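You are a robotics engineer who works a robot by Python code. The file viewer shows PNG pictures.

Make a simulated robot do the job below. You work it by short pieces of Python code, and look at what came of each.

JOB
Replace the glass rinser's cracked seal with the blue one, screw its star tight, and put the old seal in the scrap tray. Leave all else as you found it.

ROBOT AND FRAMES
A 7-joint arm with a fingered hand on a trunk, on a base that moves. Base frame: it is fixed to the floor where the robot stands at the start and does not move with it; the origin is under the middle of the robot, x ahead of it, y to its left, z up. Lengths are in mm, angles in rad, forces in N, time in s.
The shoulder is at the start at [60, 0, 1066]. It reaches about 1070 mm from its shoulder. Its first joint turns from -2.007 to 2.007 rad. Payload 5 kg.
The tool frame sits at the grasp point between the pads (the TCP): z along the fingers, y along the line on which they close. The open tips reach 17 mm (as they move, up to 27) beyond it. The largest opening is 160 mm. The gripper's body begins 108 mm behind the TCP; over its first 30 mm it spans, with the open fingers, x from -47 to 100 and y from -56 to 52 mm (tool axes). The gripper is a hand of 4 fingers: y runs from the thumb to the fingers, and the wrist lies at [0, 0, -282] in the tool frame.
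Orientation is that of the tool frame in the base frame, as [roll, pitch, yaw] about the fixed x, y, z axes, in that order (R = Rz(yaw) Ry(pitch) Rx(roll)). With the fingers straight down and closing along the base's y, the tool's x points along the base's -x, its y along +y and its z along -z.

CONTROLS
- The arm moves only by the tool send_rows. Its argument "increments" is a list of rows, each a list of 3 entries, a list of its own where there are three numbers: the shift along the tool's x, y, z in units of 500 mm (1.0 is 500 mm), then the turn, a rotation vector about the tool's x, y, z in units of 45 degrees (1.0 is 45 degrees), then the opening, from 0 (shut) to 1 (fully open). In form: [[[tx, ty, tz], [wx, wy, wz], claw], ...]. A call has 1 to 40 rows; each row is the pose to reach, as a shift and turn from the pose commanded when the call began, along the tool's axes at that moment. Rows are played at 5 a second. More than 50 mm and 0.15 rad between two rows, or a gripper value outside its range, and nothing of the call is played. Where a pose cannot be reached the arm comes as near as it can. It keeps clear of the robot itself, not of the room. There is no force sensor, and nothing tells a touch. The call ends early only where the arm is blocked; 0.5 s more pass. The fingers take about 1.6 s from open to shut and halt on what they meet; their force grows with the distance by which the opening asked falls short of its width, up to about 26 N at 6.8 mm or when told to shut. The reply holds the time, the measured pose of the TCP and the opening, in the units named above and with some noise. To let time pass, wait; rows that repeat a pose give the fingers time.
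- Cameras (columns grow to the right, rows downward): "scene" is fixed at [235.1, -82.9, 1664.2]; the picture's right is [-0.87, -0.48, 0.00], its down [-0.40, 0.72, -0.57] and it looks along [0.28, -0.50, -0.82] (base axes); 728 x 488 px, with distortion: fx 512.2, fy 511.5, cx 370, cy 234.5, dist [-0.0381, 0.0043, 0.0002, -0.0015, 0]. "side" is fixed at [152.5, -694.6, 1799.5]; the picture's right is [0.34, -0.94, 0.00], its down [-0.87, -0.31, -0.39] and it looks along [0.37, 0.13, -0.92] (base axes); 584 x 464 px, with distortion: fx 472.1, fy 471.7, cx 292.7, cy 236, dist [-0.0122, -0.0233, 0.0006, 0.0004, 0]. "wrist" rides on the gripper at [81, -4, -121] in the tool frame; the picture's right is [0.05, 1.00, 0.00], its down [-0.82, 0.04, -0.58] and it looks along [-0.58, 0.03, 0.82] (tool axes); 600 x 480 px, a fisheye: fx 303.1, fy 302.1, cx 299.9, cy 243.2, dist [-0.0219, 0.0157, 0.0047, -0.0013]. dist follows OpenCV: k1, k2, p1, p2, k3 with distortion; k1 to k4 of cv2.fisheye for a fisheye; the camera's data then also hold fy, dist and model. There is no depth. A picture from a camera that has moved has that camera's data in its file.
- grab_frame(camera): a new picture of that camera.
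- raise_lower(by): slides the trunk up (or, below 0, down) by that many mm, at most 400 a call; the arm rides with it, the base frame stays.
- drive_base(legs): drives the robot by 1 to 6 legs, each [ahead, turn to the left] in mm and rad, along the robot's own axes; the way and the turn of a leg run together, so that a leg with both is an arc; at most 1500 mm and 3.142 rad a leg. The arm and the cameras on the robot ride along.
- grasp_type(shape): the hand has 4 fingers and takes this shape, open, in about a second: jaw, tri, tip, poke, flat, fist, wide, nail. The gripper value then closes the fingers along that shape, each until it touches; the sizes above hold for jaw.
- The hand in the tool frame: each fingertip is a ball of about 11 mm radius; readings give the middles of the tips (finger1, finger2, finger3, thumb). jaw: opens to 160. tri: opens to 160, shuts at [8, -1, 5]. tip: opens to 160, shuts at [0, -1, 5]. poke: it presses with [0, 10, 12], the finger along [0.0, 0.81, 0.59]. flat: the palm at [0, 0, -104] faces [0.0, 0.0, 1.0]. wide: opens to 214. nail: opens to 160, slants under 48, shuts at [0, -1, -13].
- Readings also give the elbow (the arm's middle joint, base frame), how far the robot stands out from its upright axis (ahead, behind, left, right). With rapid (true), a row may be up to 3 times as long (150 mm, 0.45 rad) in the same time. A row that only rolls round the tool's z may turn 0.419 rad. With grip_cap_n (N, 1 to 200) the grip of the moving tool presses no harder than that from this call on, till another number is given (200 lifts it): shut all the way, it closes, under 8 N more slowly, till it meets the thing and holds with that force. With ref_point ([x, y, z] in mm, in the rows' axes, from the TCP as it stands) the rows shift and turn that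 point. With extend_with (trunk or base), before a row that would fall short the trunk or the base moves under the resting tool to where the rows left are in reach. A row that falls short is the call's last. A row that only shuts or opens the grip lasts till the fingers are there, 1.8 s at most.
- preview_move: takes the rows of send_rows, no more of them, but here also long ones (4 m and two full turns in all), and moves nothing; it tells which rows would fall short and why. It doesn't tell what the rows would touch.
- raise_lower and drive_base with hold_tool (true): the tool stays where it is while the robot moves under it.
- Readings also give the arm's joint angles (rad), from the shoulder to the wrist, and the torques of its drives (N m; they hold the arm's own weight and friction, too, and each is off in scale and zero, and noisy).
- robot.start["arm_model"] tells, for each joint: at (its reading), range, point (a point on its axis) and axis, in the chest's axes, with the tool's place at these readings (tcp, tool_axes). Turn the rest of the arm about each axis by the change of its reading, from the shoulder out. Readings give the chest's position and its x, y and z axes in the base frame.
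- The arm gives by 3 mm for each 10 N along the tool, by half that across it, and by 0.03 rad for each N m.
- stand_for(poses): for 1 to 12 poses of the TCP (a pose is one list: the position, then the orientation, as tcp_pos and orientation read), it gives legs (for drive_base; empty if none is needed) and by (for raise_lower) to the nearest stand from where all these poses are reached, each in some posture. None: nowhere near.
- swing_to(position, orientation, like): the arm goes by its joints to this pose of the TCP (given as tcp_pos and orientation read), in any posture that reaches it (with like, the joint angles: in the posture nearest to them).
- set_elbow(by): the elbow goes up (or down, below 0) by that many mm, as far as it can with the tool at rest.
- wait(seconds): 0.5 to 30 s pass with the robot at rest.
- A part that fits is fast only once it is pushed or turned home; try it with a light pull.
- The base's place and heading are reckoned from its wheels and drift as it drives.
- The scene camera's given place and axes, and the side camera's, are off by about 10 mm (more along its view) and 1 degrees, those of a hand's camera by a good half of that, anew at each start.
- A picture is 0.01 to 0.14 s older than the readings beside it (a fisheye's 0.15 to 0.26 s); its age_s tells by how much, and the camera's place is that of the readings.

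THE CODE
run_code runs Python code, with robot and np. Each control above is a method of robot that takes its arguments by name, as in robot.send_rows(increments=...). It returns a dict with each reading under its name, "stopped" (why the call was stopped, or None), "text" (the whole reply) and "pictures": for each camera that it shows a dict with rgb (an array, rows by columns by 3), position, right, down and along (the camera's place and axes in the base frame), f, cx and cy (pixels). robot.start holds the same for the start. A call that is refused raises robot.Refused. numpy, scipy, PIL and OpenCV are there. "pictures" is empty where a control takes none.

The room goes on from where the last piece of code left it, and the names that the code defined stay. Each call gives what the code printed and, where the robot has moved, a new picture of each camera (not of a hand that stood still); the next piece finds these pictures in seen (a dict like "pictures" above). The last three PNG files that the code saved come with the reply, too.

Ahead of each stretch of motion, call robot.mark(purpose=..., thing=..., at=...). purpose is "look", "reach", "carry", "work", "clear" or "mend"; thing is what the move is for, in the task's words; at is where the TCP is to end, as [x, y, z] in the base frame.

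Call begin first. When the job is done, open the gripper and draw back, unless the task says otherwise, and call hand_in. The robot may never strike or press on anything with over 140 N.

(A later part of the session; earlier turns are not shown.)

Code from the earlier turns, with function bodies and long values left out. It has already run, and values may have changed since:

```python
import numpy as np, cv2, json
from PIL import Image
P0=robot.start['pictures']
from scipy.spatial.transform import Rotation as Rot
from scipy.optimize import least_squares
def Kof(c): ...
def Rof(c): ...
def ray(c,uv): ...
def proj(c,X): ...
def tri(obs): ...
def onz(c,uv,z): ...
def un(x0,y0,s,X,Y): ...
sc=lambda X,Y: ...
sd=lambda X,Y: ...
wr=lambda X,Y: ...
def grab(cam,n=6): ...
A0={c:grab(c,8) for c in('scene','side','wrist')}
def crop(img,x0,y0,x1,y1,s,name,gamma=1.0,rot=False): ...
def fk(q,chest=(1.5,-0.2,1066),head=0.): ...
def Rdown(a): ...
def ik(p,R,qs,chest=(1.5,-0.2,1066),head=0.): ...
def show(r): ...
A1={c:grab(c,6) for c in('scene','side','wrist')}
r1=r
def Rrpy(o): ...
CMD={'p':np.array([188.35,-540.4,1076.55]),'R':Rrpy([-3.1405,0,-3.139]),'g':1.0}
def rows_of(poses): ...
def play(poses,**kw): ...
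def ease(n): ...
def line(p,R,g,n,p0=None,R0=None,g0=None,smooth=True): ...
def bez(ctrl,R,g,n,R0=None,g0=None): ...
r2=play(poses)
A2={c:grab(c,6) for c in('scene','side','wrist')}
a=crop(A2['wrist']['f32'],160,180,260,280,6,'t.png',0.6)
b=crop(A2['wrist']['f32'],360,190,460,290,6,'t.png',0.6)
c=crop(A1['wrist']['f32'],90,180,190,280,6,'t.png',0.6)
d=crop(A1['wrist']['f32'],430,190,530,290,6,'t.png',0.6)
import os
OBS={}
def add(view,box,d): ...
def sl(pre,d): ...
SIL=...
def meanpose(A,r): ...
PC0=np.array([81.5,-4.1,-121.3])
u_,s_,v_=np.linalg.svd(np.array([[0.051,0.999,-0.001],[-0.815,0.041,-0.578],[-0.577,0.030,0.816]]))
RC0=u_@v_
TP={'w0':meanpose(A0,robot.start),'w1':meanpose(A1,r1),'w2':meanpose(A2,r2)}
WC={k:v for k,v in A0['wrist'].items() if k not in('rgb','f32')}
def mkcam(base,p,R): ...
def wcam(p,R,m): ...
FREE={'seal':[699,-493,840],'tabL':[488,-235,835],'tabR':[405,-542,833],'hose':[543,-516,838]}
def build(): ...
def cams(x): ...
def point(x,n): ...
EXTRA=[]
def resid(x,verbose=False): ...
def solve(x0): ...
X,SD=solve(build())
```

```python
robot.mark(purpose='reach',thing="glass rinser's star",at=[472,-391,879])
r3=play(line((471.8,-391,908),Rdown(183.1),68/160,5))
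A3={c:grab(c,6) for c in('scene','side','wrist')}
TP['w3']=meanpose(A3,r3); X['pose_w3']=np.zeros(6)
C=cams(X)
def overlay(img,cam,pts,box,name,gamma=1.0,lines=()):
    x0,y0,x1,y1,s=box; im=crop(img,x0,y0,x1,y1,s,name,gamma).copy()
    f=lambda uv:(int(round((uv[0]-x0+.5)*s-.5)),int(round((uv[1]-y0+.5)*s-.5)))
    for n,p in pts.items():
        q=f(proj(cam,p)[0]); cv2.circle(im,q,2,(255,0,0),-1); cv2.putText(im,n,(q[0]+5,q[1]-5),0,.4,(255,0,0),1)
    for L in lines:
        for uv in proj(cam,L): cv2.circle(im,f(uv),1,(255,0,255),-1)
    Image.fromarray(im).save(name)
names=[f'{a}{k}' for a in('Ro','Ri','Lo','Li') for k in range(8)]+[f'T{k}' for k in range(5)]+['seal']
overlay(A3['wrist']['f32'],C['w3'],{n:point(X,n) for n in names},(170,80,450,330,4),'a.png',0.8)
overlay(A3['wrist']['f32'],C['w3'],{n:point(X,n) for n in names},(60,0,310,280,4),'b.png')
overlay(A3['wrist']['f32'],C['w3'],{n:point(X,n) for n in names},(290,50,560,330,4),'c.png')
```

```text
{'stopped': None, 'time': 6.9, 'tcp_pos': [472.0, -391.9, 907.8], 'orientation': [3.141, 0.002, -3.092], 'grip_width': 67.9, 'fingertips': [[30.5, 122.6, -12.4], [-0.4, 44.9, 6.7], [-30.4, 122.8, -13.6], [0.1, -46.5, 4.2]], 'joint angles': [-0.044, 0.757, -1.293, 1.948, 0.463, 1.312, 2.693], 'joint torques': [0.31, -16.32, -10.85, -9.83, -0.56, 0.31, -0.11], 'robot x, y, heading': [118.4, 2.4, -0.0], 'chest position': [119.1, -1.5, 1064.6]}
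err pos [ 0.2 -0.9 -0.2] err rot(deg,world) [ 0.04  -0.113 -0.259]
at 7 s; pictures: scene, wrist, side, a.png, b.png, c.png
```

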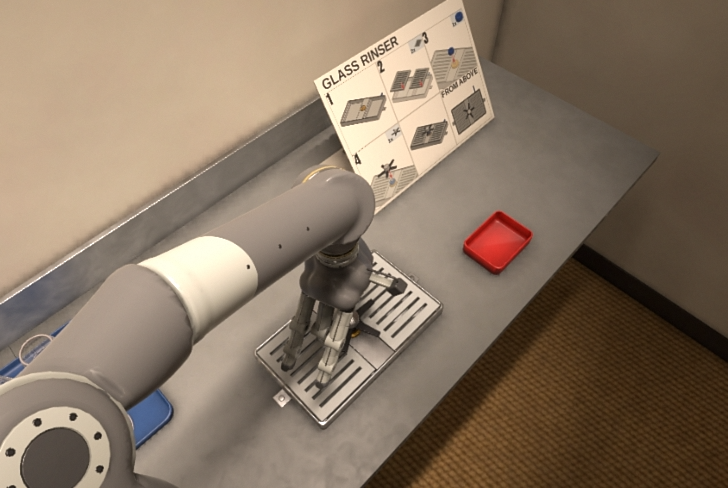

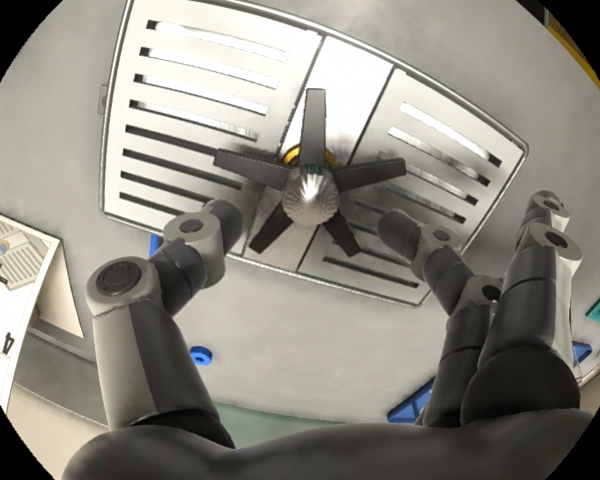

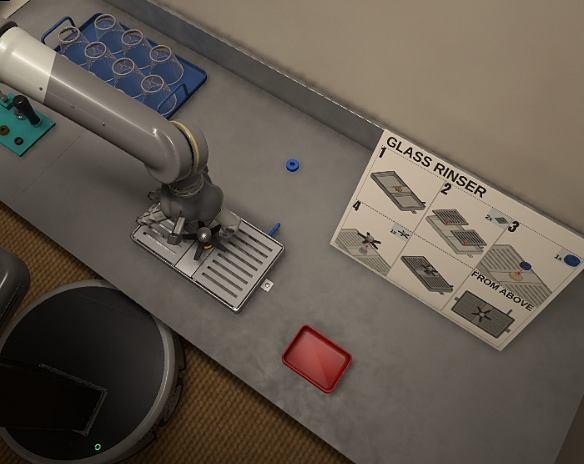

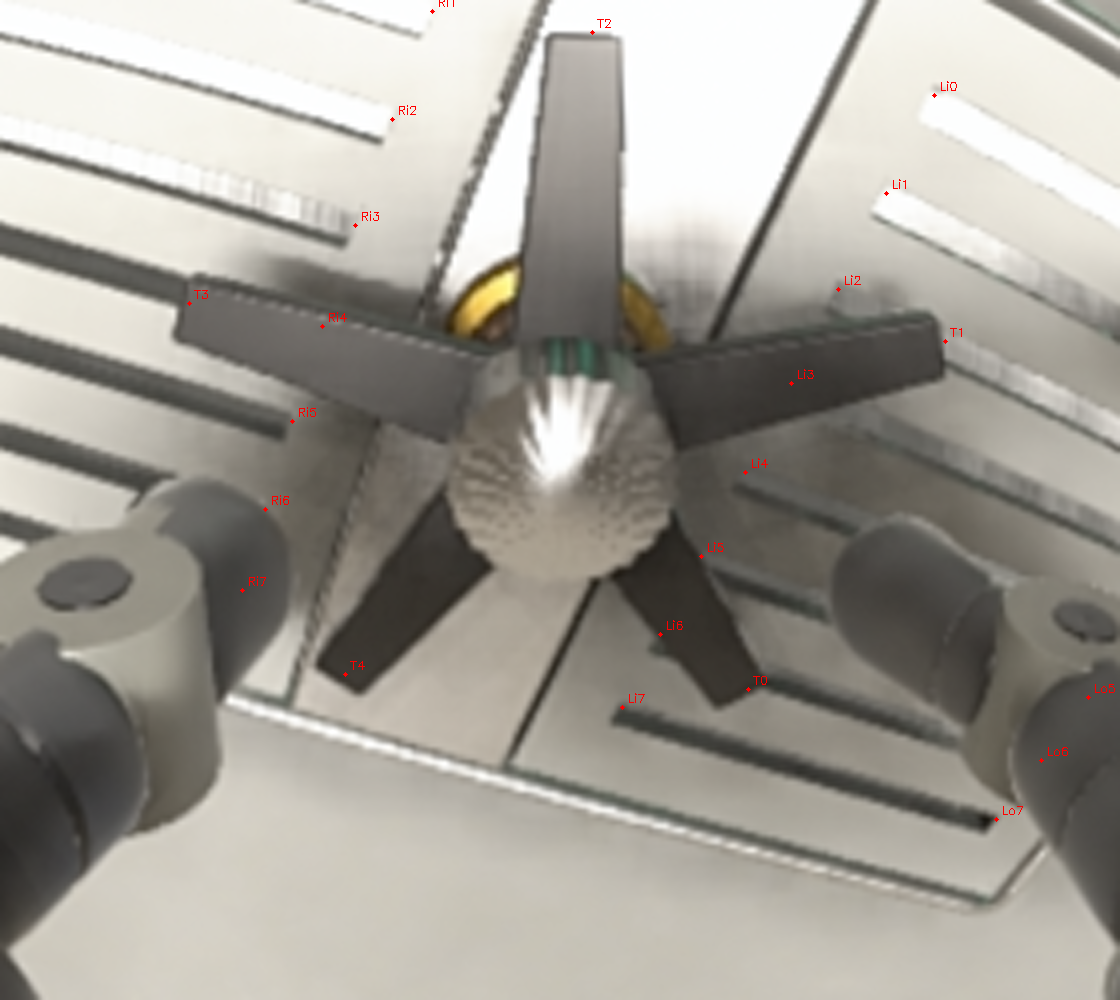

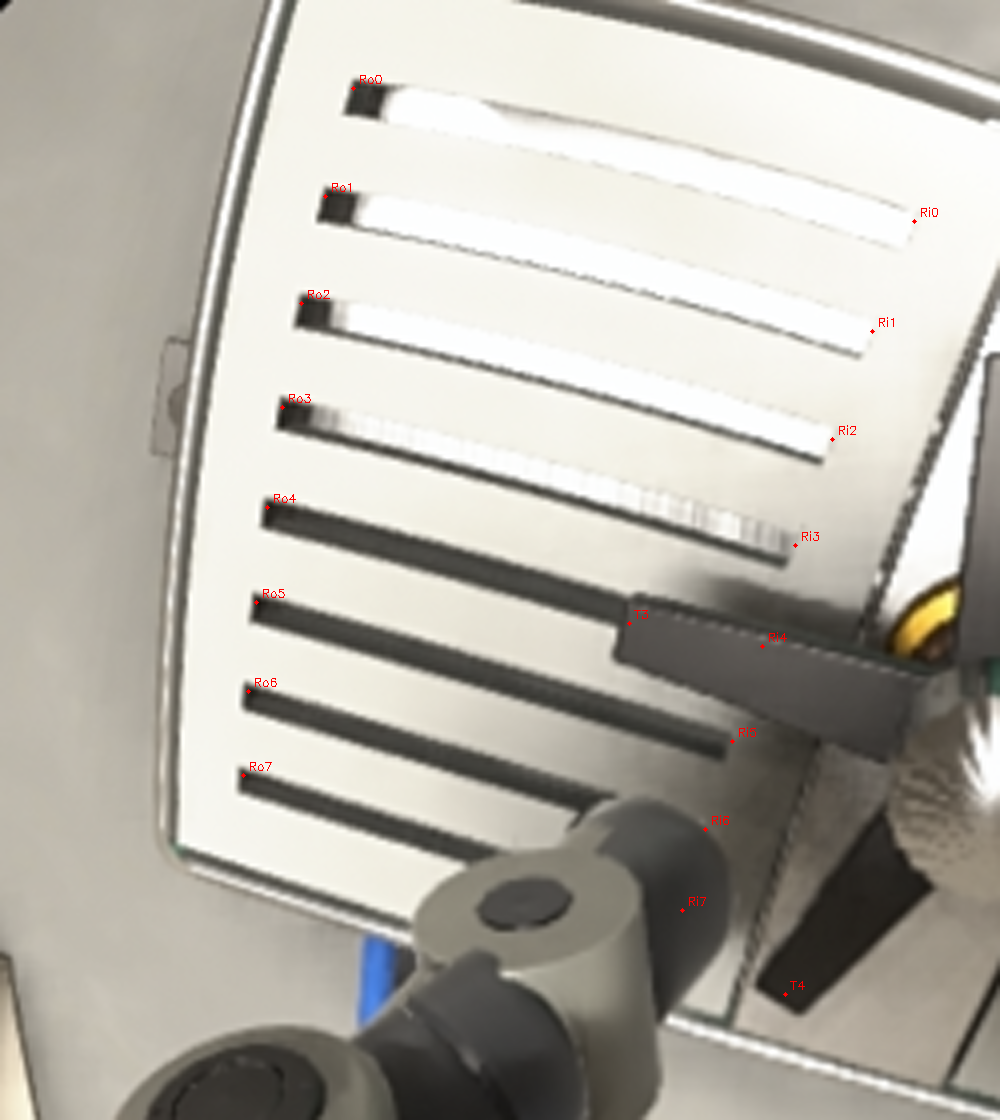

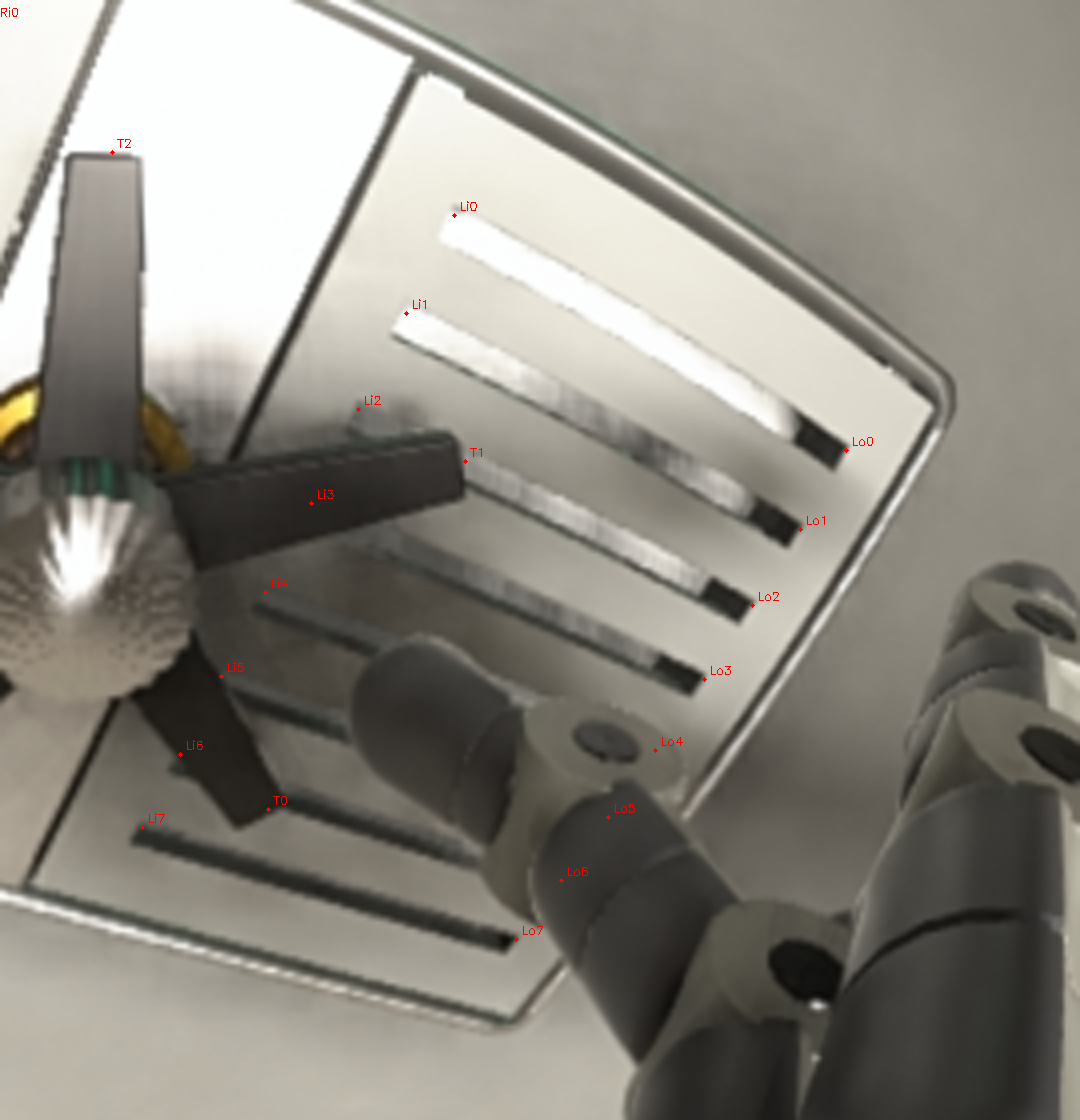

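```python
add('w3',(60,0,4),{**sl('Ro',dict(enumerate([(349,96),(321,204),(298,310),(280,414),(265,513),(253,607),(245,696),(240,780)]))),**sl('Ri',{1:(866,341),2:(827,448),3:(790,553),5:(728,748)})})
add('w3',(290,50,4),{**sl('Lo',{0:(841,459),1:(795,538),2:(747,613),3:(699,687),7:(511,944)}),**sl('Li',{0:(447,223),1:(399,322),4:(257,601),7:(135,836)})})
add('w3',(170,80,4),{'T2':(584,42),'T3':(182,314),'T4':(338,680),'T0':(740,698),'T1':(942,351)})
OBS['scene'].pop('tabL',None); X.pop('pt_tabL',None)
X,SD=solve(X); resid(X,True)
for k in X: print(k,X[k],'+-',SD[k])
print(np.degrees(X['star'][3]))
C=cams(X)
def tipsW(v,r): 
    p,R=C[v]['tp']; return [p+R@np.array(t) for t in r['fingertips']]
def ball(cam,c,rad=11):
    d=c-cam['position']; d/=np.linalg.norm(d); a=np.cross(d,[0,0,1.]); a/=np.linalg.norm(a); b=np.cross(d,a)
    return [c+rad*(a*np.cos(t)+b*np.sin(t)) for t in np.linspace(0,2*np.pi,40)]
overlay(A1['scene']['f32'],C['scene'],{},(495,270,615,360,8),'a.png',0.6,[ball(C['scene'],t) for t in tipsW('w1',r1)])
overlay(A3['scene']['f32'],C['scene'],{},(265,300,385,400,8),'b.png',0.7,[ball(C['scene'],t) for t in tipsW('w3',r3)])
overlay(A3['side']['f32'],C['side'],{},(120,180,250,270,8),'c.png',0.6,[ball(C['side'],t) for t in tipsW('w3',r3)])
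```

```text
w2 rms 0.26 {}
scene rms 0.18 {}
side rms 0.22 {}
w0 rms 0.18 {}
w1 rms 0.2 {}
w3 rms 0.23 {'T1': [-1.0, 0.0]}
sil w2 0 [ 1.  -0.6 -1.4 -1.7 -1.6 -1.2]
sil w2 1 [ 0.2 -0.4 -0.5 -0.4 -0.1  0.2]
sil w1 0 [0.8 0.8 1.4 1.5 1.9]
sil w1 1 [-0.4 -0.6 -0.4 -0.1  0.3]
mount [-2.18  -4.874 -3.286  0.003  0.006  0.001] +- [0.683 0.69  1.232 0.001 0.002 0.003]
scene [-2.374  5.53   4.992 -0.007 -0.019  0.009] +- [3.541 3.27  2.935 0.004 0.004 0.003]
side [-6.901  2.939  1.088 -0.009 -0.012 -0.006] +- [4.327 4.124 3.698 0.004 0.005 0.003]
rin [ 462.938 -392.977  847.005   -0.261   18.045   37.626  129.061    0.092   -0.      -0.092   -0.   ] +- [1.064 0.894 1.466 0.003 0.05  0.508 0.592 0.502 0.7   0.502 0.7  ]
star [ 463.243 -392.85   876.105    0.681   55.419] +- [0.941 0.737 1.467 0.003 0.188]
tipr [11.388  9.619] +- [0.496 0.54 ]
drift [ 0.354 -0.208 -0.   ] +- [1.284 1.176 0.002]
pose_w0 [ 0.032 -0.019 -0.148  0.002 -0.001 -0.   ] +- [0.584 0.582 0.545 0.002 0.002 0.002]
pose_w1 [-0.035 -0.3   -0.606 -0.001  0.    -0.002] +- [0.551 0.565 0.582 0.002 0.002 0.001]
pose_w2 [ 0.781 -0.152  1.053  0.001  0.     0.   ] +- [0.52  0.439 0.47  0.001 0.002 0.001]
pt_seal [ 721.779 -499.723  832.55 ] +- [1.803 1.099 1.831]
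pt_tabR [ 422.975 -548.02   815.69 ] +- [1.57  0.998 2.222]
pt_hose [ 561.638 -522.693  831.084] +- [1.386 0.907 1.768]
pose_w3 [-0.697  0.442 -0.138 -0.001  0.001  0.001] +- [0.542 0.454 0.476 0.001 0.002 0.001]
39.01329238205211
at 7 s; pictures: a.png, b.png, c.png
```

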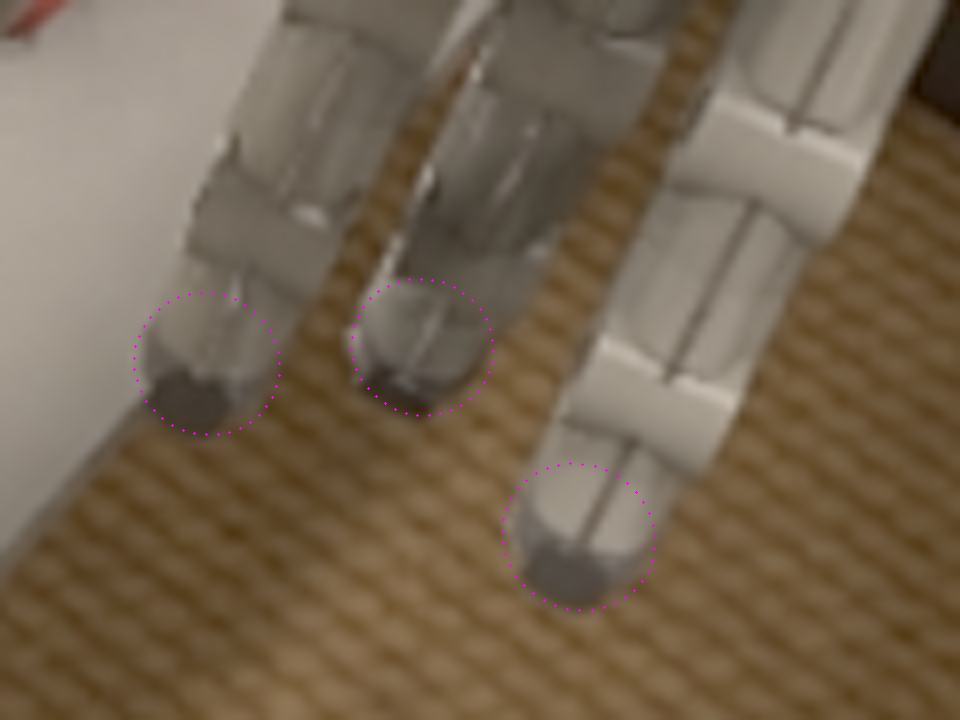

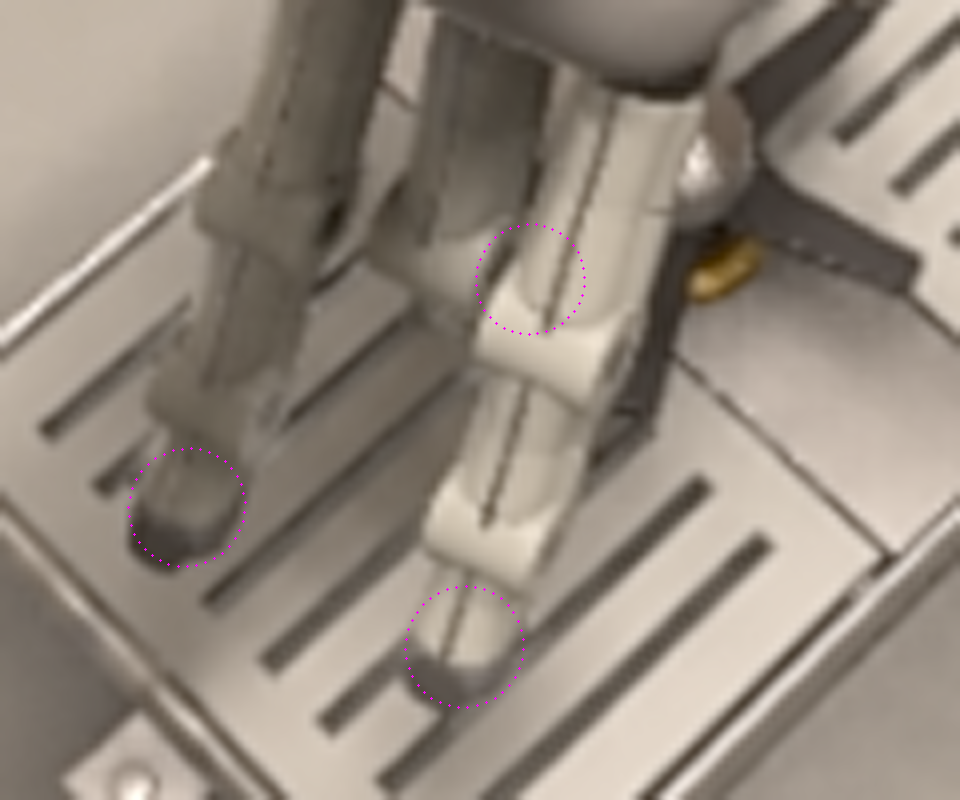

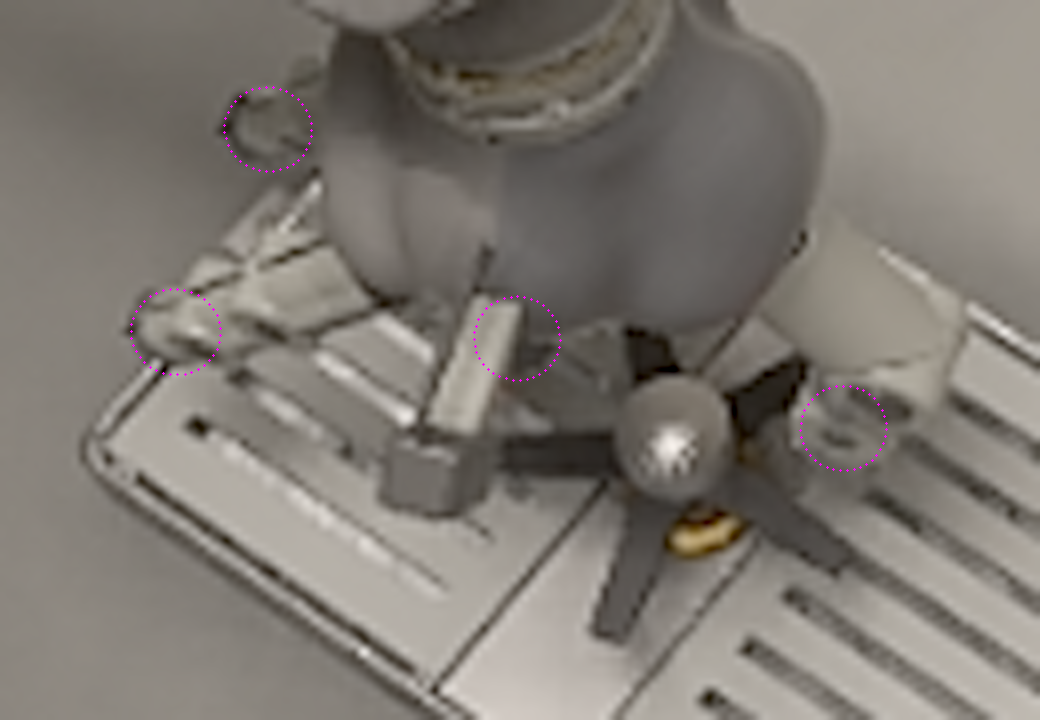

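```python
pg=np.array([472.4,-391.2,878.3]); Rg=Rdown(183.1)
poses=line(pg,Rg,62/160,4)+[(pg,Rg,0.0)]
r4=play(poses)
A4={c:grab(c,6) for c in('scene','side','wrist')}
TP['w4']=meanpose(A4,r4); X['pose_w4']=np.zeros(6); C=cams(X)
overlay(A4['wrist']['f32'],C['w4'],{n:point(X,n) for n in names},(170,90,470,360,4),'a.png',0.7,[ball(C['w4'],t) for t in tipsW('w4',r4)])
```

```text
{'stopped': None, 'time': 10.6, 'tcp_pos': [471.1, -392.8, 877.9], 'orientation': [-3.14, 0.001, -3.088], 'grip_width': 31.6, 'fingertips': [[30.1, 98.6, 2.9], [0.1, 25.2, 4.9], [-29.8, 98.1, 2.9], [0.1, -26.5, 2.6]], 'joint angles': [-0.012, 0.799, -1.246, 1.967, 0.536, 1.26, 2.67], 'joint torques': [-0.16, -18.2, -11.42, -11.13, 0.14, 0.87, 0.01], 'robot x, y, heading': [118.4, 2.4, -0.0], 'chest position': [119.2, -1.7, 1064.6]}
err pos [-1.3 -1.6 -0.4] err rot(deg,world) [-0.088 -0.062 -0.029]
at 11 s; pictures: scene, wrist, side, a.png
```

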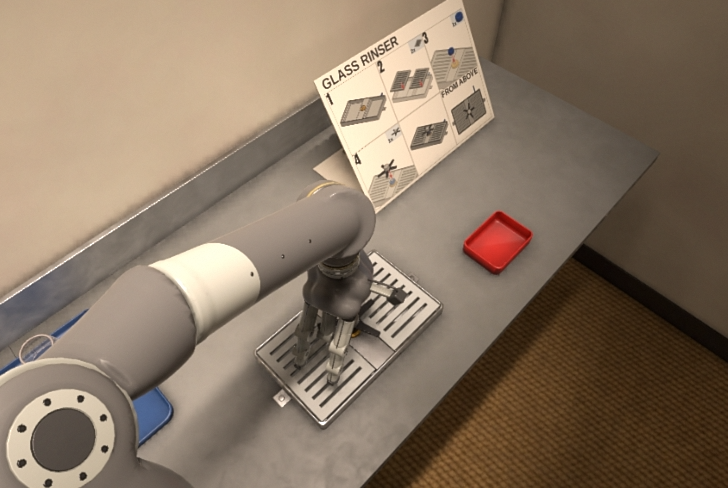

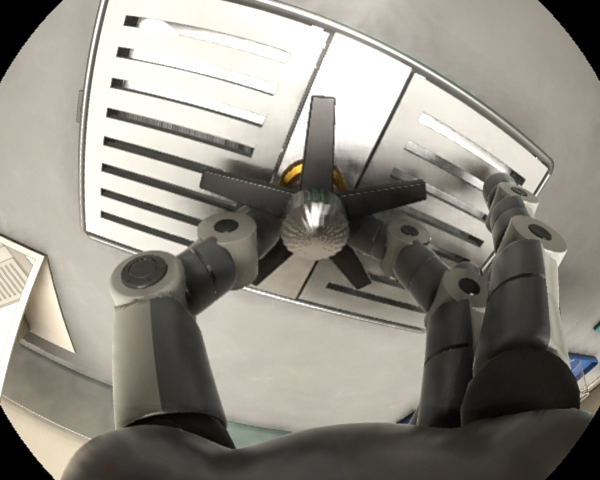

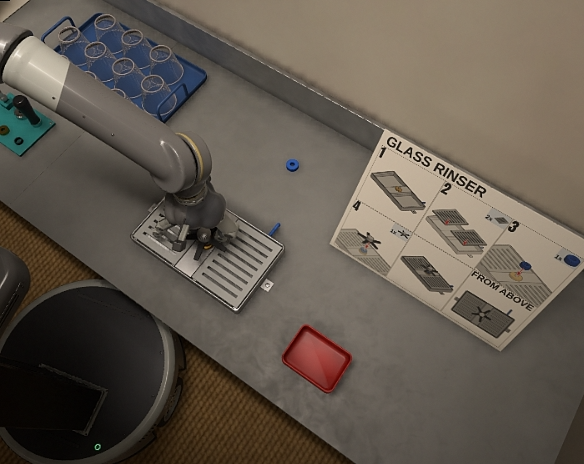

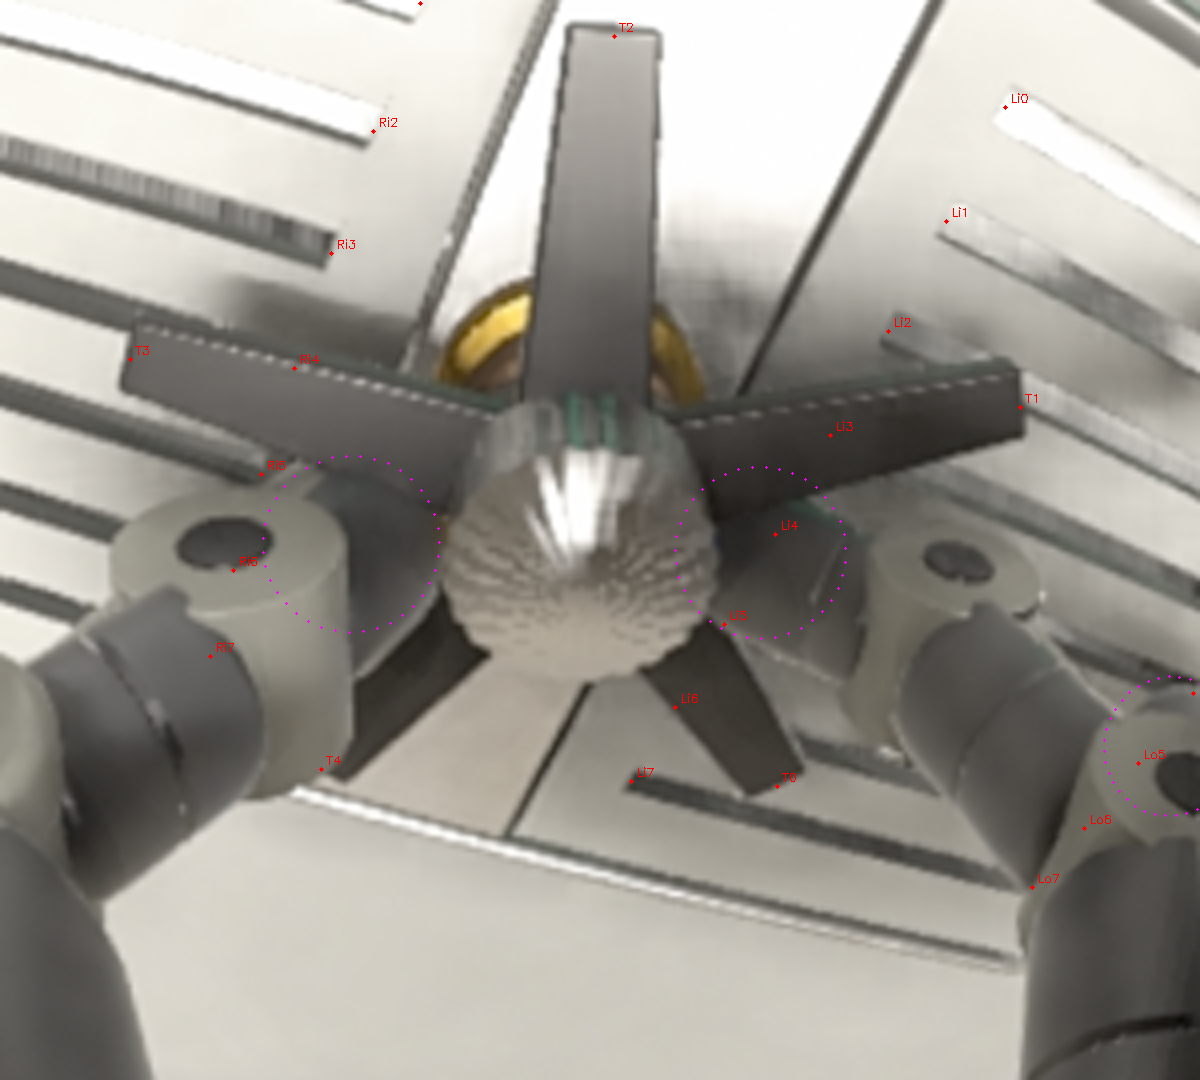

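```python
add('w4',(170,90,4),{'T2':(614,32),'T3':(129,355),'T0':(775,785),'T1':(1022,404),'Ri2':(372,127),'Ri3':(329,250),'Li0':(1004,102),'Li1':(945,219),'Li7':(629,779)})
X,SD=solve(X); C=cams(X); print(X['star'],X['mount'])
p,R=C['w4']['tp']; OFF=R.T@(X['star'][:3]-p); print('star in tool',OFF,p)
AXS=X['star'][:2].copy()
def turn(a0,a1,z0,z1,n,off,g=0.0,axs=None,smooth=True,blend=3):
    axs=AXS if axs is None else axs
    s=ease(n) if smooth else np.arange(1,n+1)/n; out=[]
    pos=lambda a,z:np.r_[axs-(Rdown(a)@np.r_[off[:2],0])[:2],z]
    d0=CMD['p']-pos(a0,z0)
    for i,t in enumerate(s):
        a=a0+(a1-a0)*t; out.append((pos(a,z0+(z1-z0)*t)+d0*max(0,1-(i+1)/blend),Rdown(a),g))
    return out
robot.mark(purpose='work',thing="glass rinser's star",at=[464,-384,880])
poses=turn(183.1,253.1,878.3,878.8,13,OFF)
r5=play(poses)
A5={c:grab(c,4) for c in('scene','side','wrist')}
TP['w5']=meanpose(A5,r5); X['pose_w5']=np.zeros(6); C=cams(X)
names=[f'{a}{k}' for a in('Ro','Ri','Lo','Li') for k in range(8)]
def starpts(cx,cy,cz,a): return {f'T{k}':np.array([cx+55.4*np.cos(np.radians(a+72*k)),cy+55.4*np.sin(np.radians(a+72*k)),cz]) for k in range(5)}
overlay(A5['wrist']['f32'],C['w5'],{**{n:point(X,n) for n in names},**starpts(*X['star'][:3],39+70)},(170,70,470,360,4),'a.png',0.7)
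```

```text
[ 462.954 -392.938  876.394    0.68    55.369] [-2.181 -4.893 -3.295  0.004  0.006  0.001]
star in tool [8.653 0.656 0.791] [ 471.63  -393.121  877.185]
{'stopped': None, 'time': 13.6, 'tcp_pos': [466.2, -384.0, 877.9], 'orientation': [3.137, 0.0, -1.869], 'grip_width': 30.2, 'fingertips': [[30.5, 95.2, 4.2], [0.4, 25.2, 5.6], [-30.5, 96.9, 3.6], [0.6, -25.8, 2.8]], 'joint angles': [0.138, 0.569, -0.97, 1.993, 0.316, 1.052, 1.728], 'joint torques': [0.97, -18.21, -9.05, -13.9, -0.23, -0.76, -0.23], 'robot x, y, heading': [118.4, 2.4, -0.0], 'chest position': [119.3, -1.3, 1064.6]}
err pos [ 0.103  0.849 -0.9  ] err rot(deg,world) [ 0.077  0.252 -0.186]
at 14 s; pictures: scene, wrist, side, a.png
```

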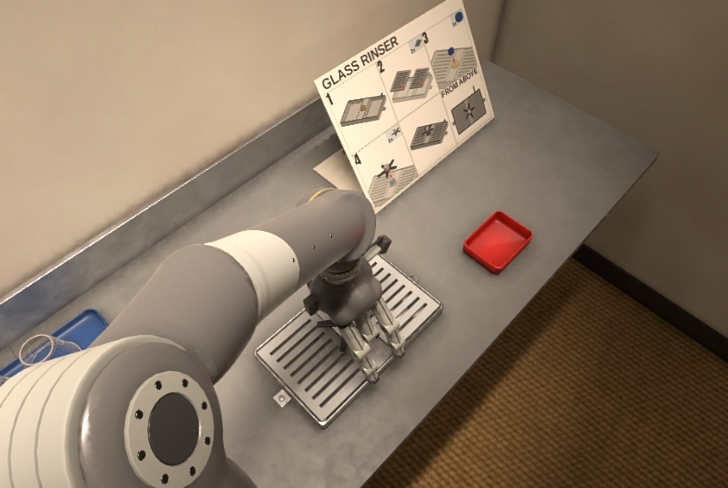

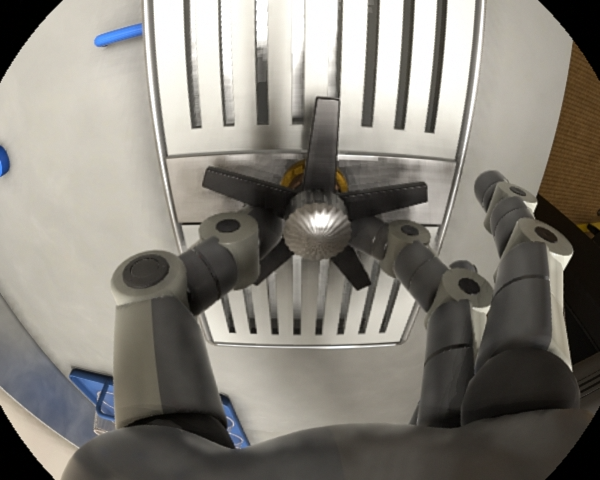

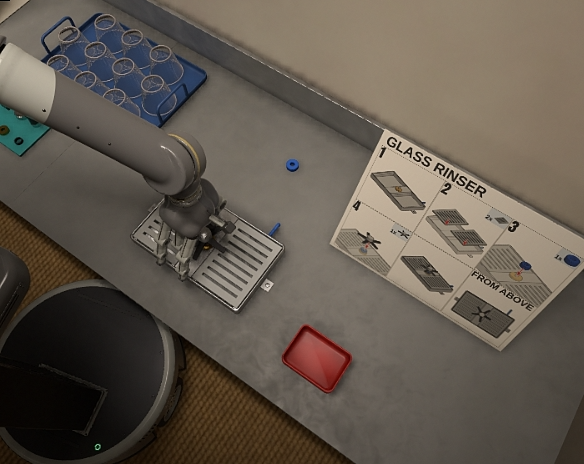

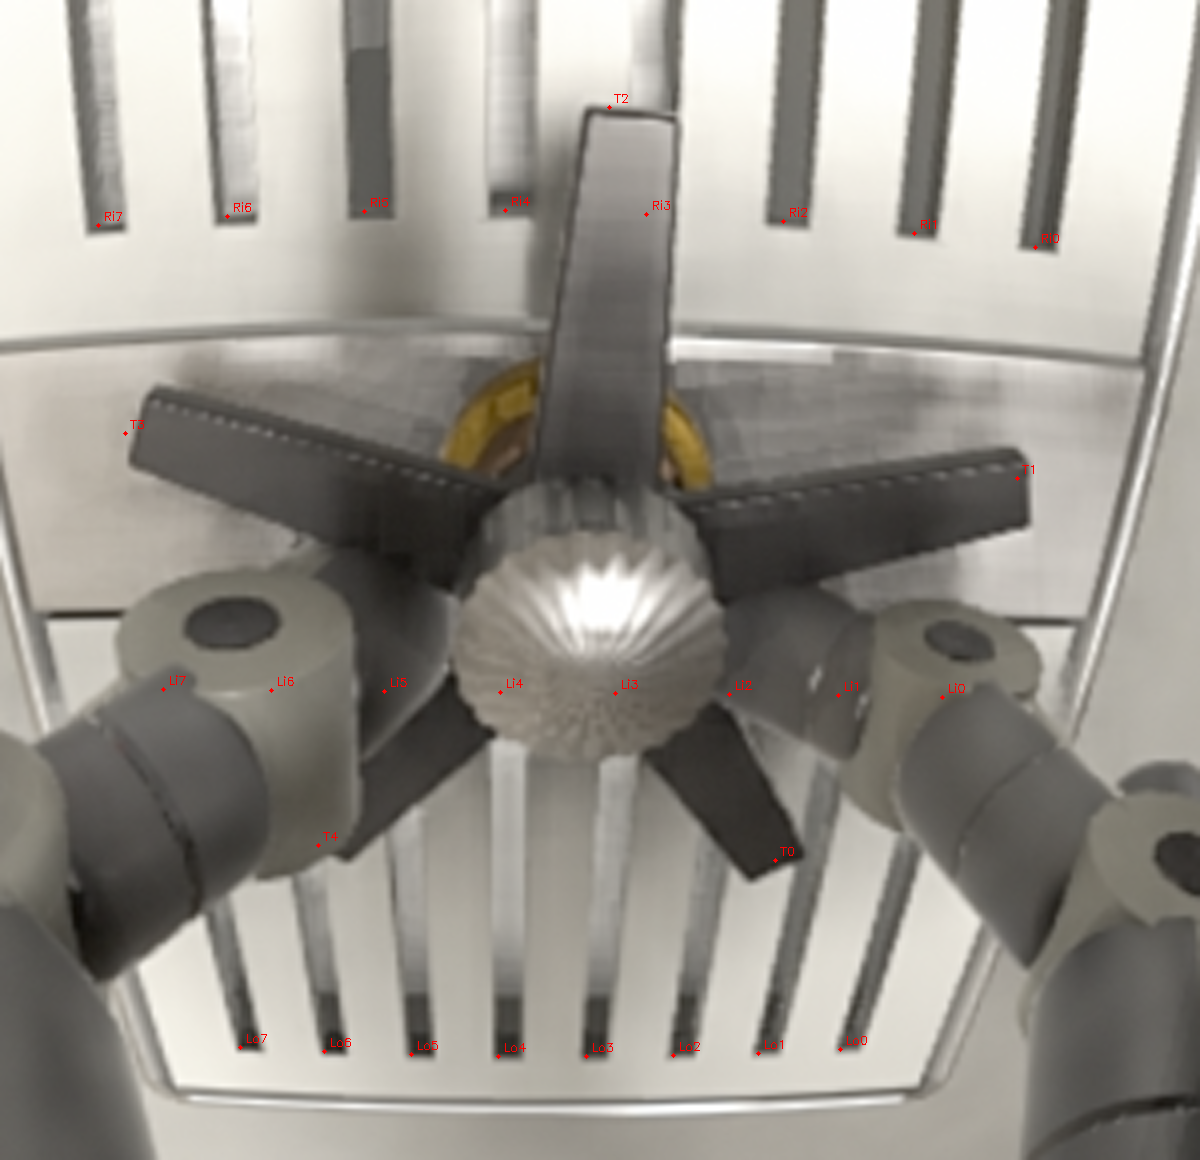

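```python
add('w5',(170,70,4),{**sl('Ri',{7:(106,233),6:(236,222),5:(372,218),4:(512,216),2:(788,226),1:(917,237),0:(1038,250)}),**sl('Lo',{7:(252,1051),6:(335,1054),5:(422,1056),4:(510,1058),3:(596,1058),2:(684,1056),1:(768,1053),0:(850,1049)})})
X,SD=solve(X); resid(X,True); C=cams(X); print(X['star'],X['mount'],SD['mount'],X['rin'])
AXS=X['star'][:2].copy()
for v in('w4','w5'):
    p,R=C[v]['tp']; print(v,R.T@(X['star'][:3]-p))
def trap(total,vmax,ramp=3):
    n=ramp*2
    while True:
        v=np.minimum(1,np.minimum(np.arange(1,n+1),np.arange(n,0,-1))/(ramp+1))
        if abs(total)/v.sum()*v.max()<=vmax: return np.cumsum(v)/v.sum()
        n+=1
def turn(a0,a1,z0,z1,off,g=0.0,axs=None,vmax=8.4,blend=4,ramp=2):
    axs=AXS if axs is None else axs
    s=trap(a1-a0,vmax,ramp); out=[]
    pos=lambda a,z:np.r_[axs-(Rdown(a)@np.r_[off[:2],0])[:2],z]
    d0=CMD['p']-pos(a0,z0)
    for i,t in enumerate(s):
        a=a0+(a1-a0)*t; out.append((pos(a,z0+(z1-z0)*t)+d0*max(0,1-(i+1)/blend),Rdown(a),g))
    return out
OFF=np.array([8.7,0.6,0])
for a1 in (493,503,513,523):
    poses=turn(253.1,a1,878.8,880.8,OFF); print(a1,len(poses),robot.preview_move(increments=rows_of(poses))['text'])
```

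```text
w2 rms 0.26 {}
scene rms 0.18 {}
side rms 0.22 {}
w0 rms 0.19 {}
w1 rms 0.21 {}
w3 rms 0.23 {'T1': [-0.9, 0.1]}
w4 rms 0.23 {}
w5 rms 0.15 {}
sil w2 0 [ 1.3 -0.4 -1.4 -1.8 -1.7 -1.3]
sil w2 1 [ 0.5 -0.3 -0.5 -0.5 -0.1  0.2]
sil w1 0 [1.  0.8 1.1 1.1 1.5]
sil w1 1 [ 0.  -0.5 -0.6 -0.5  0. ]
[ 462.051 -392.847  877.274    0.681   55.314] [-1.665 -4.812 -4.278  0.004  0.007  0.002] [0.506 0.534 1.039 0.001 0.001 0.002] [ 461.74  -393.049  848.101   -0.261   18.011   37.547  128.859    0.049   -0.      -0.049    0.   ]
w4 [ 9.349  0.68  -0.227]
w5 [8.871 1.615 0.607]
493 31 would fall short: row 23, 24 (row 23: joint 6, 7 at its end (1 is at the shoulder); short by 1.0 mm and 0.279 rad; another posture of the arm reaches the last pose; with extend_with the robot looks for a place from which the rows are in reach)
fingertips at the last pose, as now bent (base frame): [[517.0, -314.0, 877.0], [486.0, -383.0, 875.0], [559.0, -356.0, 877.0], [449.0, -418.0, 878.0]]
503 32 would fall short: row 23, 24 (row 23: joint 6, 7 at its end (1 is at the shoulder); short by 2.0 mm and 0.262 rad; another posture of the arm reaches the last pose; with extend_with the robot looks for a place from which the rows are in reach)
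fingertips at the last pose, as now bent (base frame): [[502.0, -305.0, 877.0], [484.0, -379.0, 875.0], [551.0, -340.0, 877.0], [453.0, -420.0, 878.0]]
513 33 would fall short: row 23, 24 (row 23: joint 6, 7 at its end (1 is at the shoulder); short by 1.0 mm and 0.244 rad; another posture of the arm reaches the last pose; with extend_with the robot looks for a place from which the rows are in reach)
fingertips at the last pose, as now bent (base frame): [[486.0, -300.0, 877.0], [481.0, -376.0, 875.0], [540.0, -325.0, 877.0], [458.0, -421.0, 878.0]]
523 35 would fall short: row 24, 25 (row 24: joint 6, 7 at its end (1 is at the shoulder); short by 2.0 mm and 0.175 rad; another posture of the arm reaches the last pose; with extend_with the robot looks for a place from which the rows are in reach)
fingertips at the last pose, as now bent (base frame): [[470.0, -297.0, 877.0], [478.0, -373.0, 875.0], [527.0, -313.0, 877.0], [463.0, -422.0, 878.0]]
at 14 s; pictures: scene, wrist, side
```

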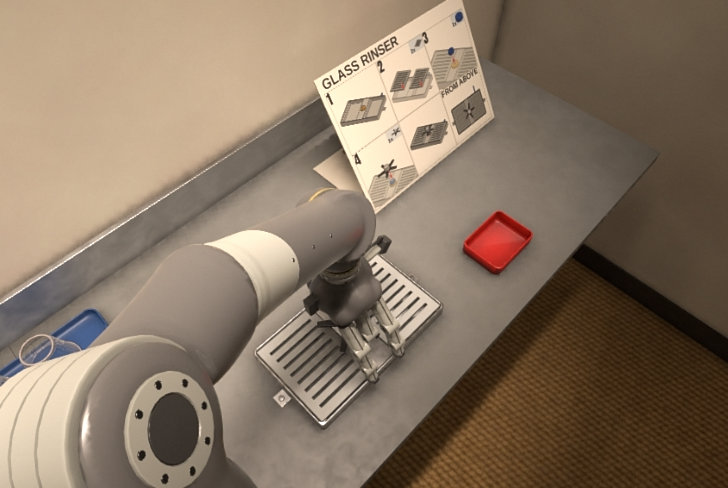

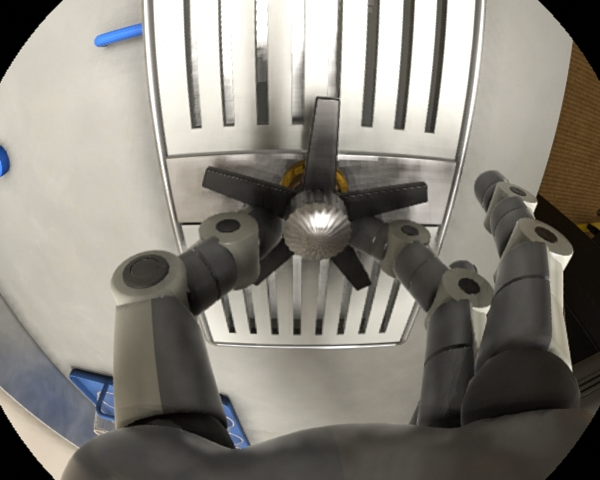

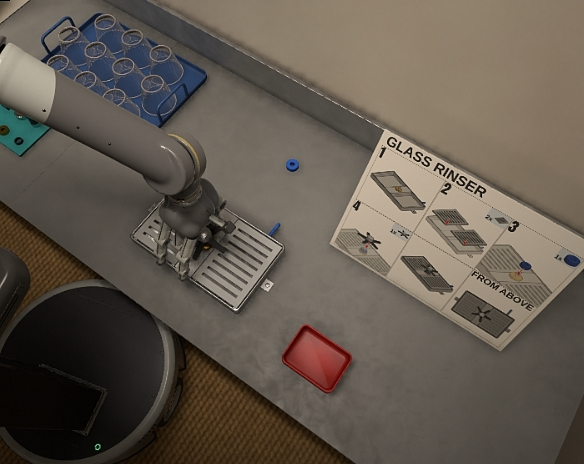

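```python
def rows_of(poses):
    rows=[];wp=np.zeros(3)
    for p,R,g in poses:
        d=CMD['R'].T@(np.array(p)-CMD['p']); w=Rot.from_matrix(CMD['R'].T@R).as_rotvec()
        n=np.linalg.norm(w)
        if n>1e-6: w=min([w+k*2*np.pi*w/n for k in(-1,0,1)],key=lambda v:np.linalg.norm(v-wp))
        wp=w
        rows.append([[float(v) for v in d/500],[float(v) for v in w/(np.pi/4)],float(np.clip(g,0,1))])
    return rows
OFF=np.array([9.0,1.0,0])
for a1 in (493,503,513,523):
    poses=turn(253.1,a1,878.8,880.8,OFF); print(a1,len(poses),robot.preview_move(increments=rows_of(poses))['text'].split('\n')[0])
```

```text
493 31 every row is in reach
503 32 every row is in reach
513 33 every row is in reach
523 35 every row is in reach
at 14 s; pictures: scene, wrist, side
```

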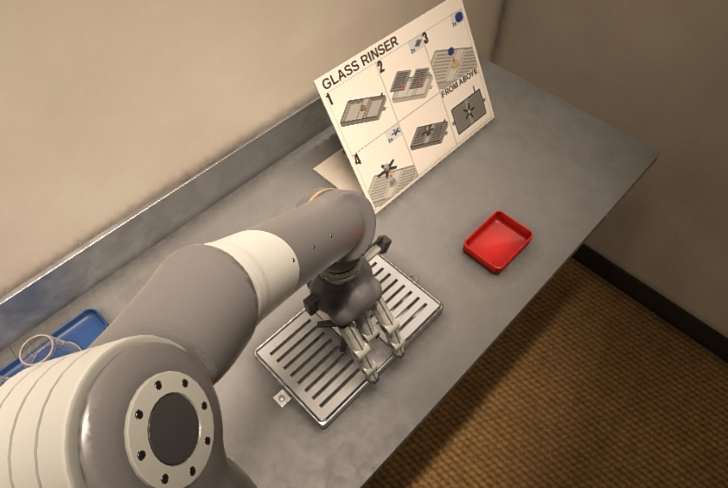

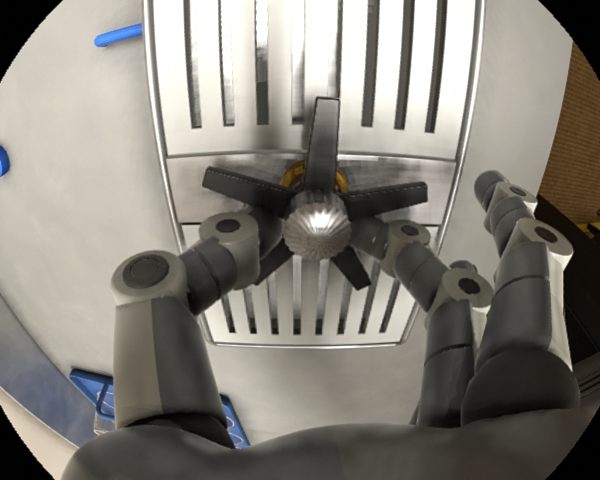

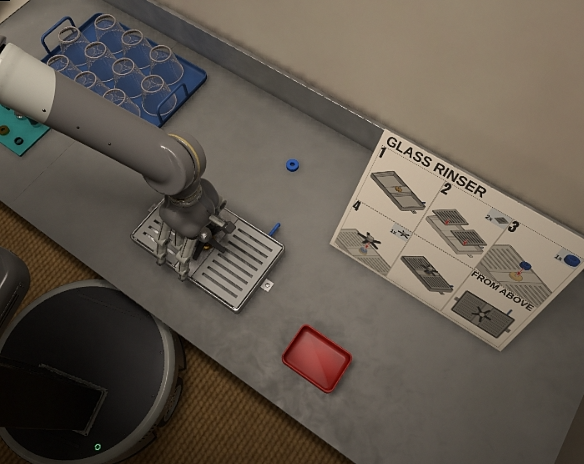

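```python
robot.mark(purpose='work',thing="glass rinser's star",at=[469,-398,884])
poses=turn(253.1,508,878.8,881,OFF)
pe,Re,_=poses[-1]; poses+=[(pe+[0,0,1.5],Re,0),(pe+[0,0,3],Re,0)]
r6=play(poses)
def look(v,r,n=4):
    global C
    A={c:grab(c,n) for c in('scene','side','wrist')}
    TP[v]=meanpose(A,r); X['pose_'+v]=np.zeros(6); C=cams(X); VIEW[v]=A; return A
VIEW={'w0':A0,'w1':A1,'w2':A2,'w3':A3,'w4':A4,'w5':A5}
A6=look('w6',r6)
overlay(A6['wrist']['f32'],C['w6'],{**{n:point(X,n) for n in names},**starpts(*X['star'][:2],883,39+325)},(170,70,470,360,4),'a.png',0.7)
```

```text
{'stopped': None, 'time': 20.9, 'tcp_pos': [469.4, -398.9, 880.1], 'orientation': [3.138, -0.004, 2.58], 'grip_width': 29.9, 'fingertips': [[30.3, 93.9, 5.9], [0.4, 25.2, 5.6], [-29.9, 95.6, 3.9], [0.4, -26.5, 4.1]], 'joint angles': [0.972, 0.391, 0.033, 1.951, -0.262, 0.937, -2.19], 'joint torques': [2.29, -26.61, -2.59, -17.67, -1.12, -0.68, -0.19], 'robot x, y, heading': [118.4, 2.4, -0.0], 'chest position': [119.9, -0.6, 1064.6]}
err pos [ 0.246 -0.435 -3.9  ] err rot(deg,world) [ 0.296  0.085 -0.177]
at 21 s; pictures: scene, wrist, side, a.png
```

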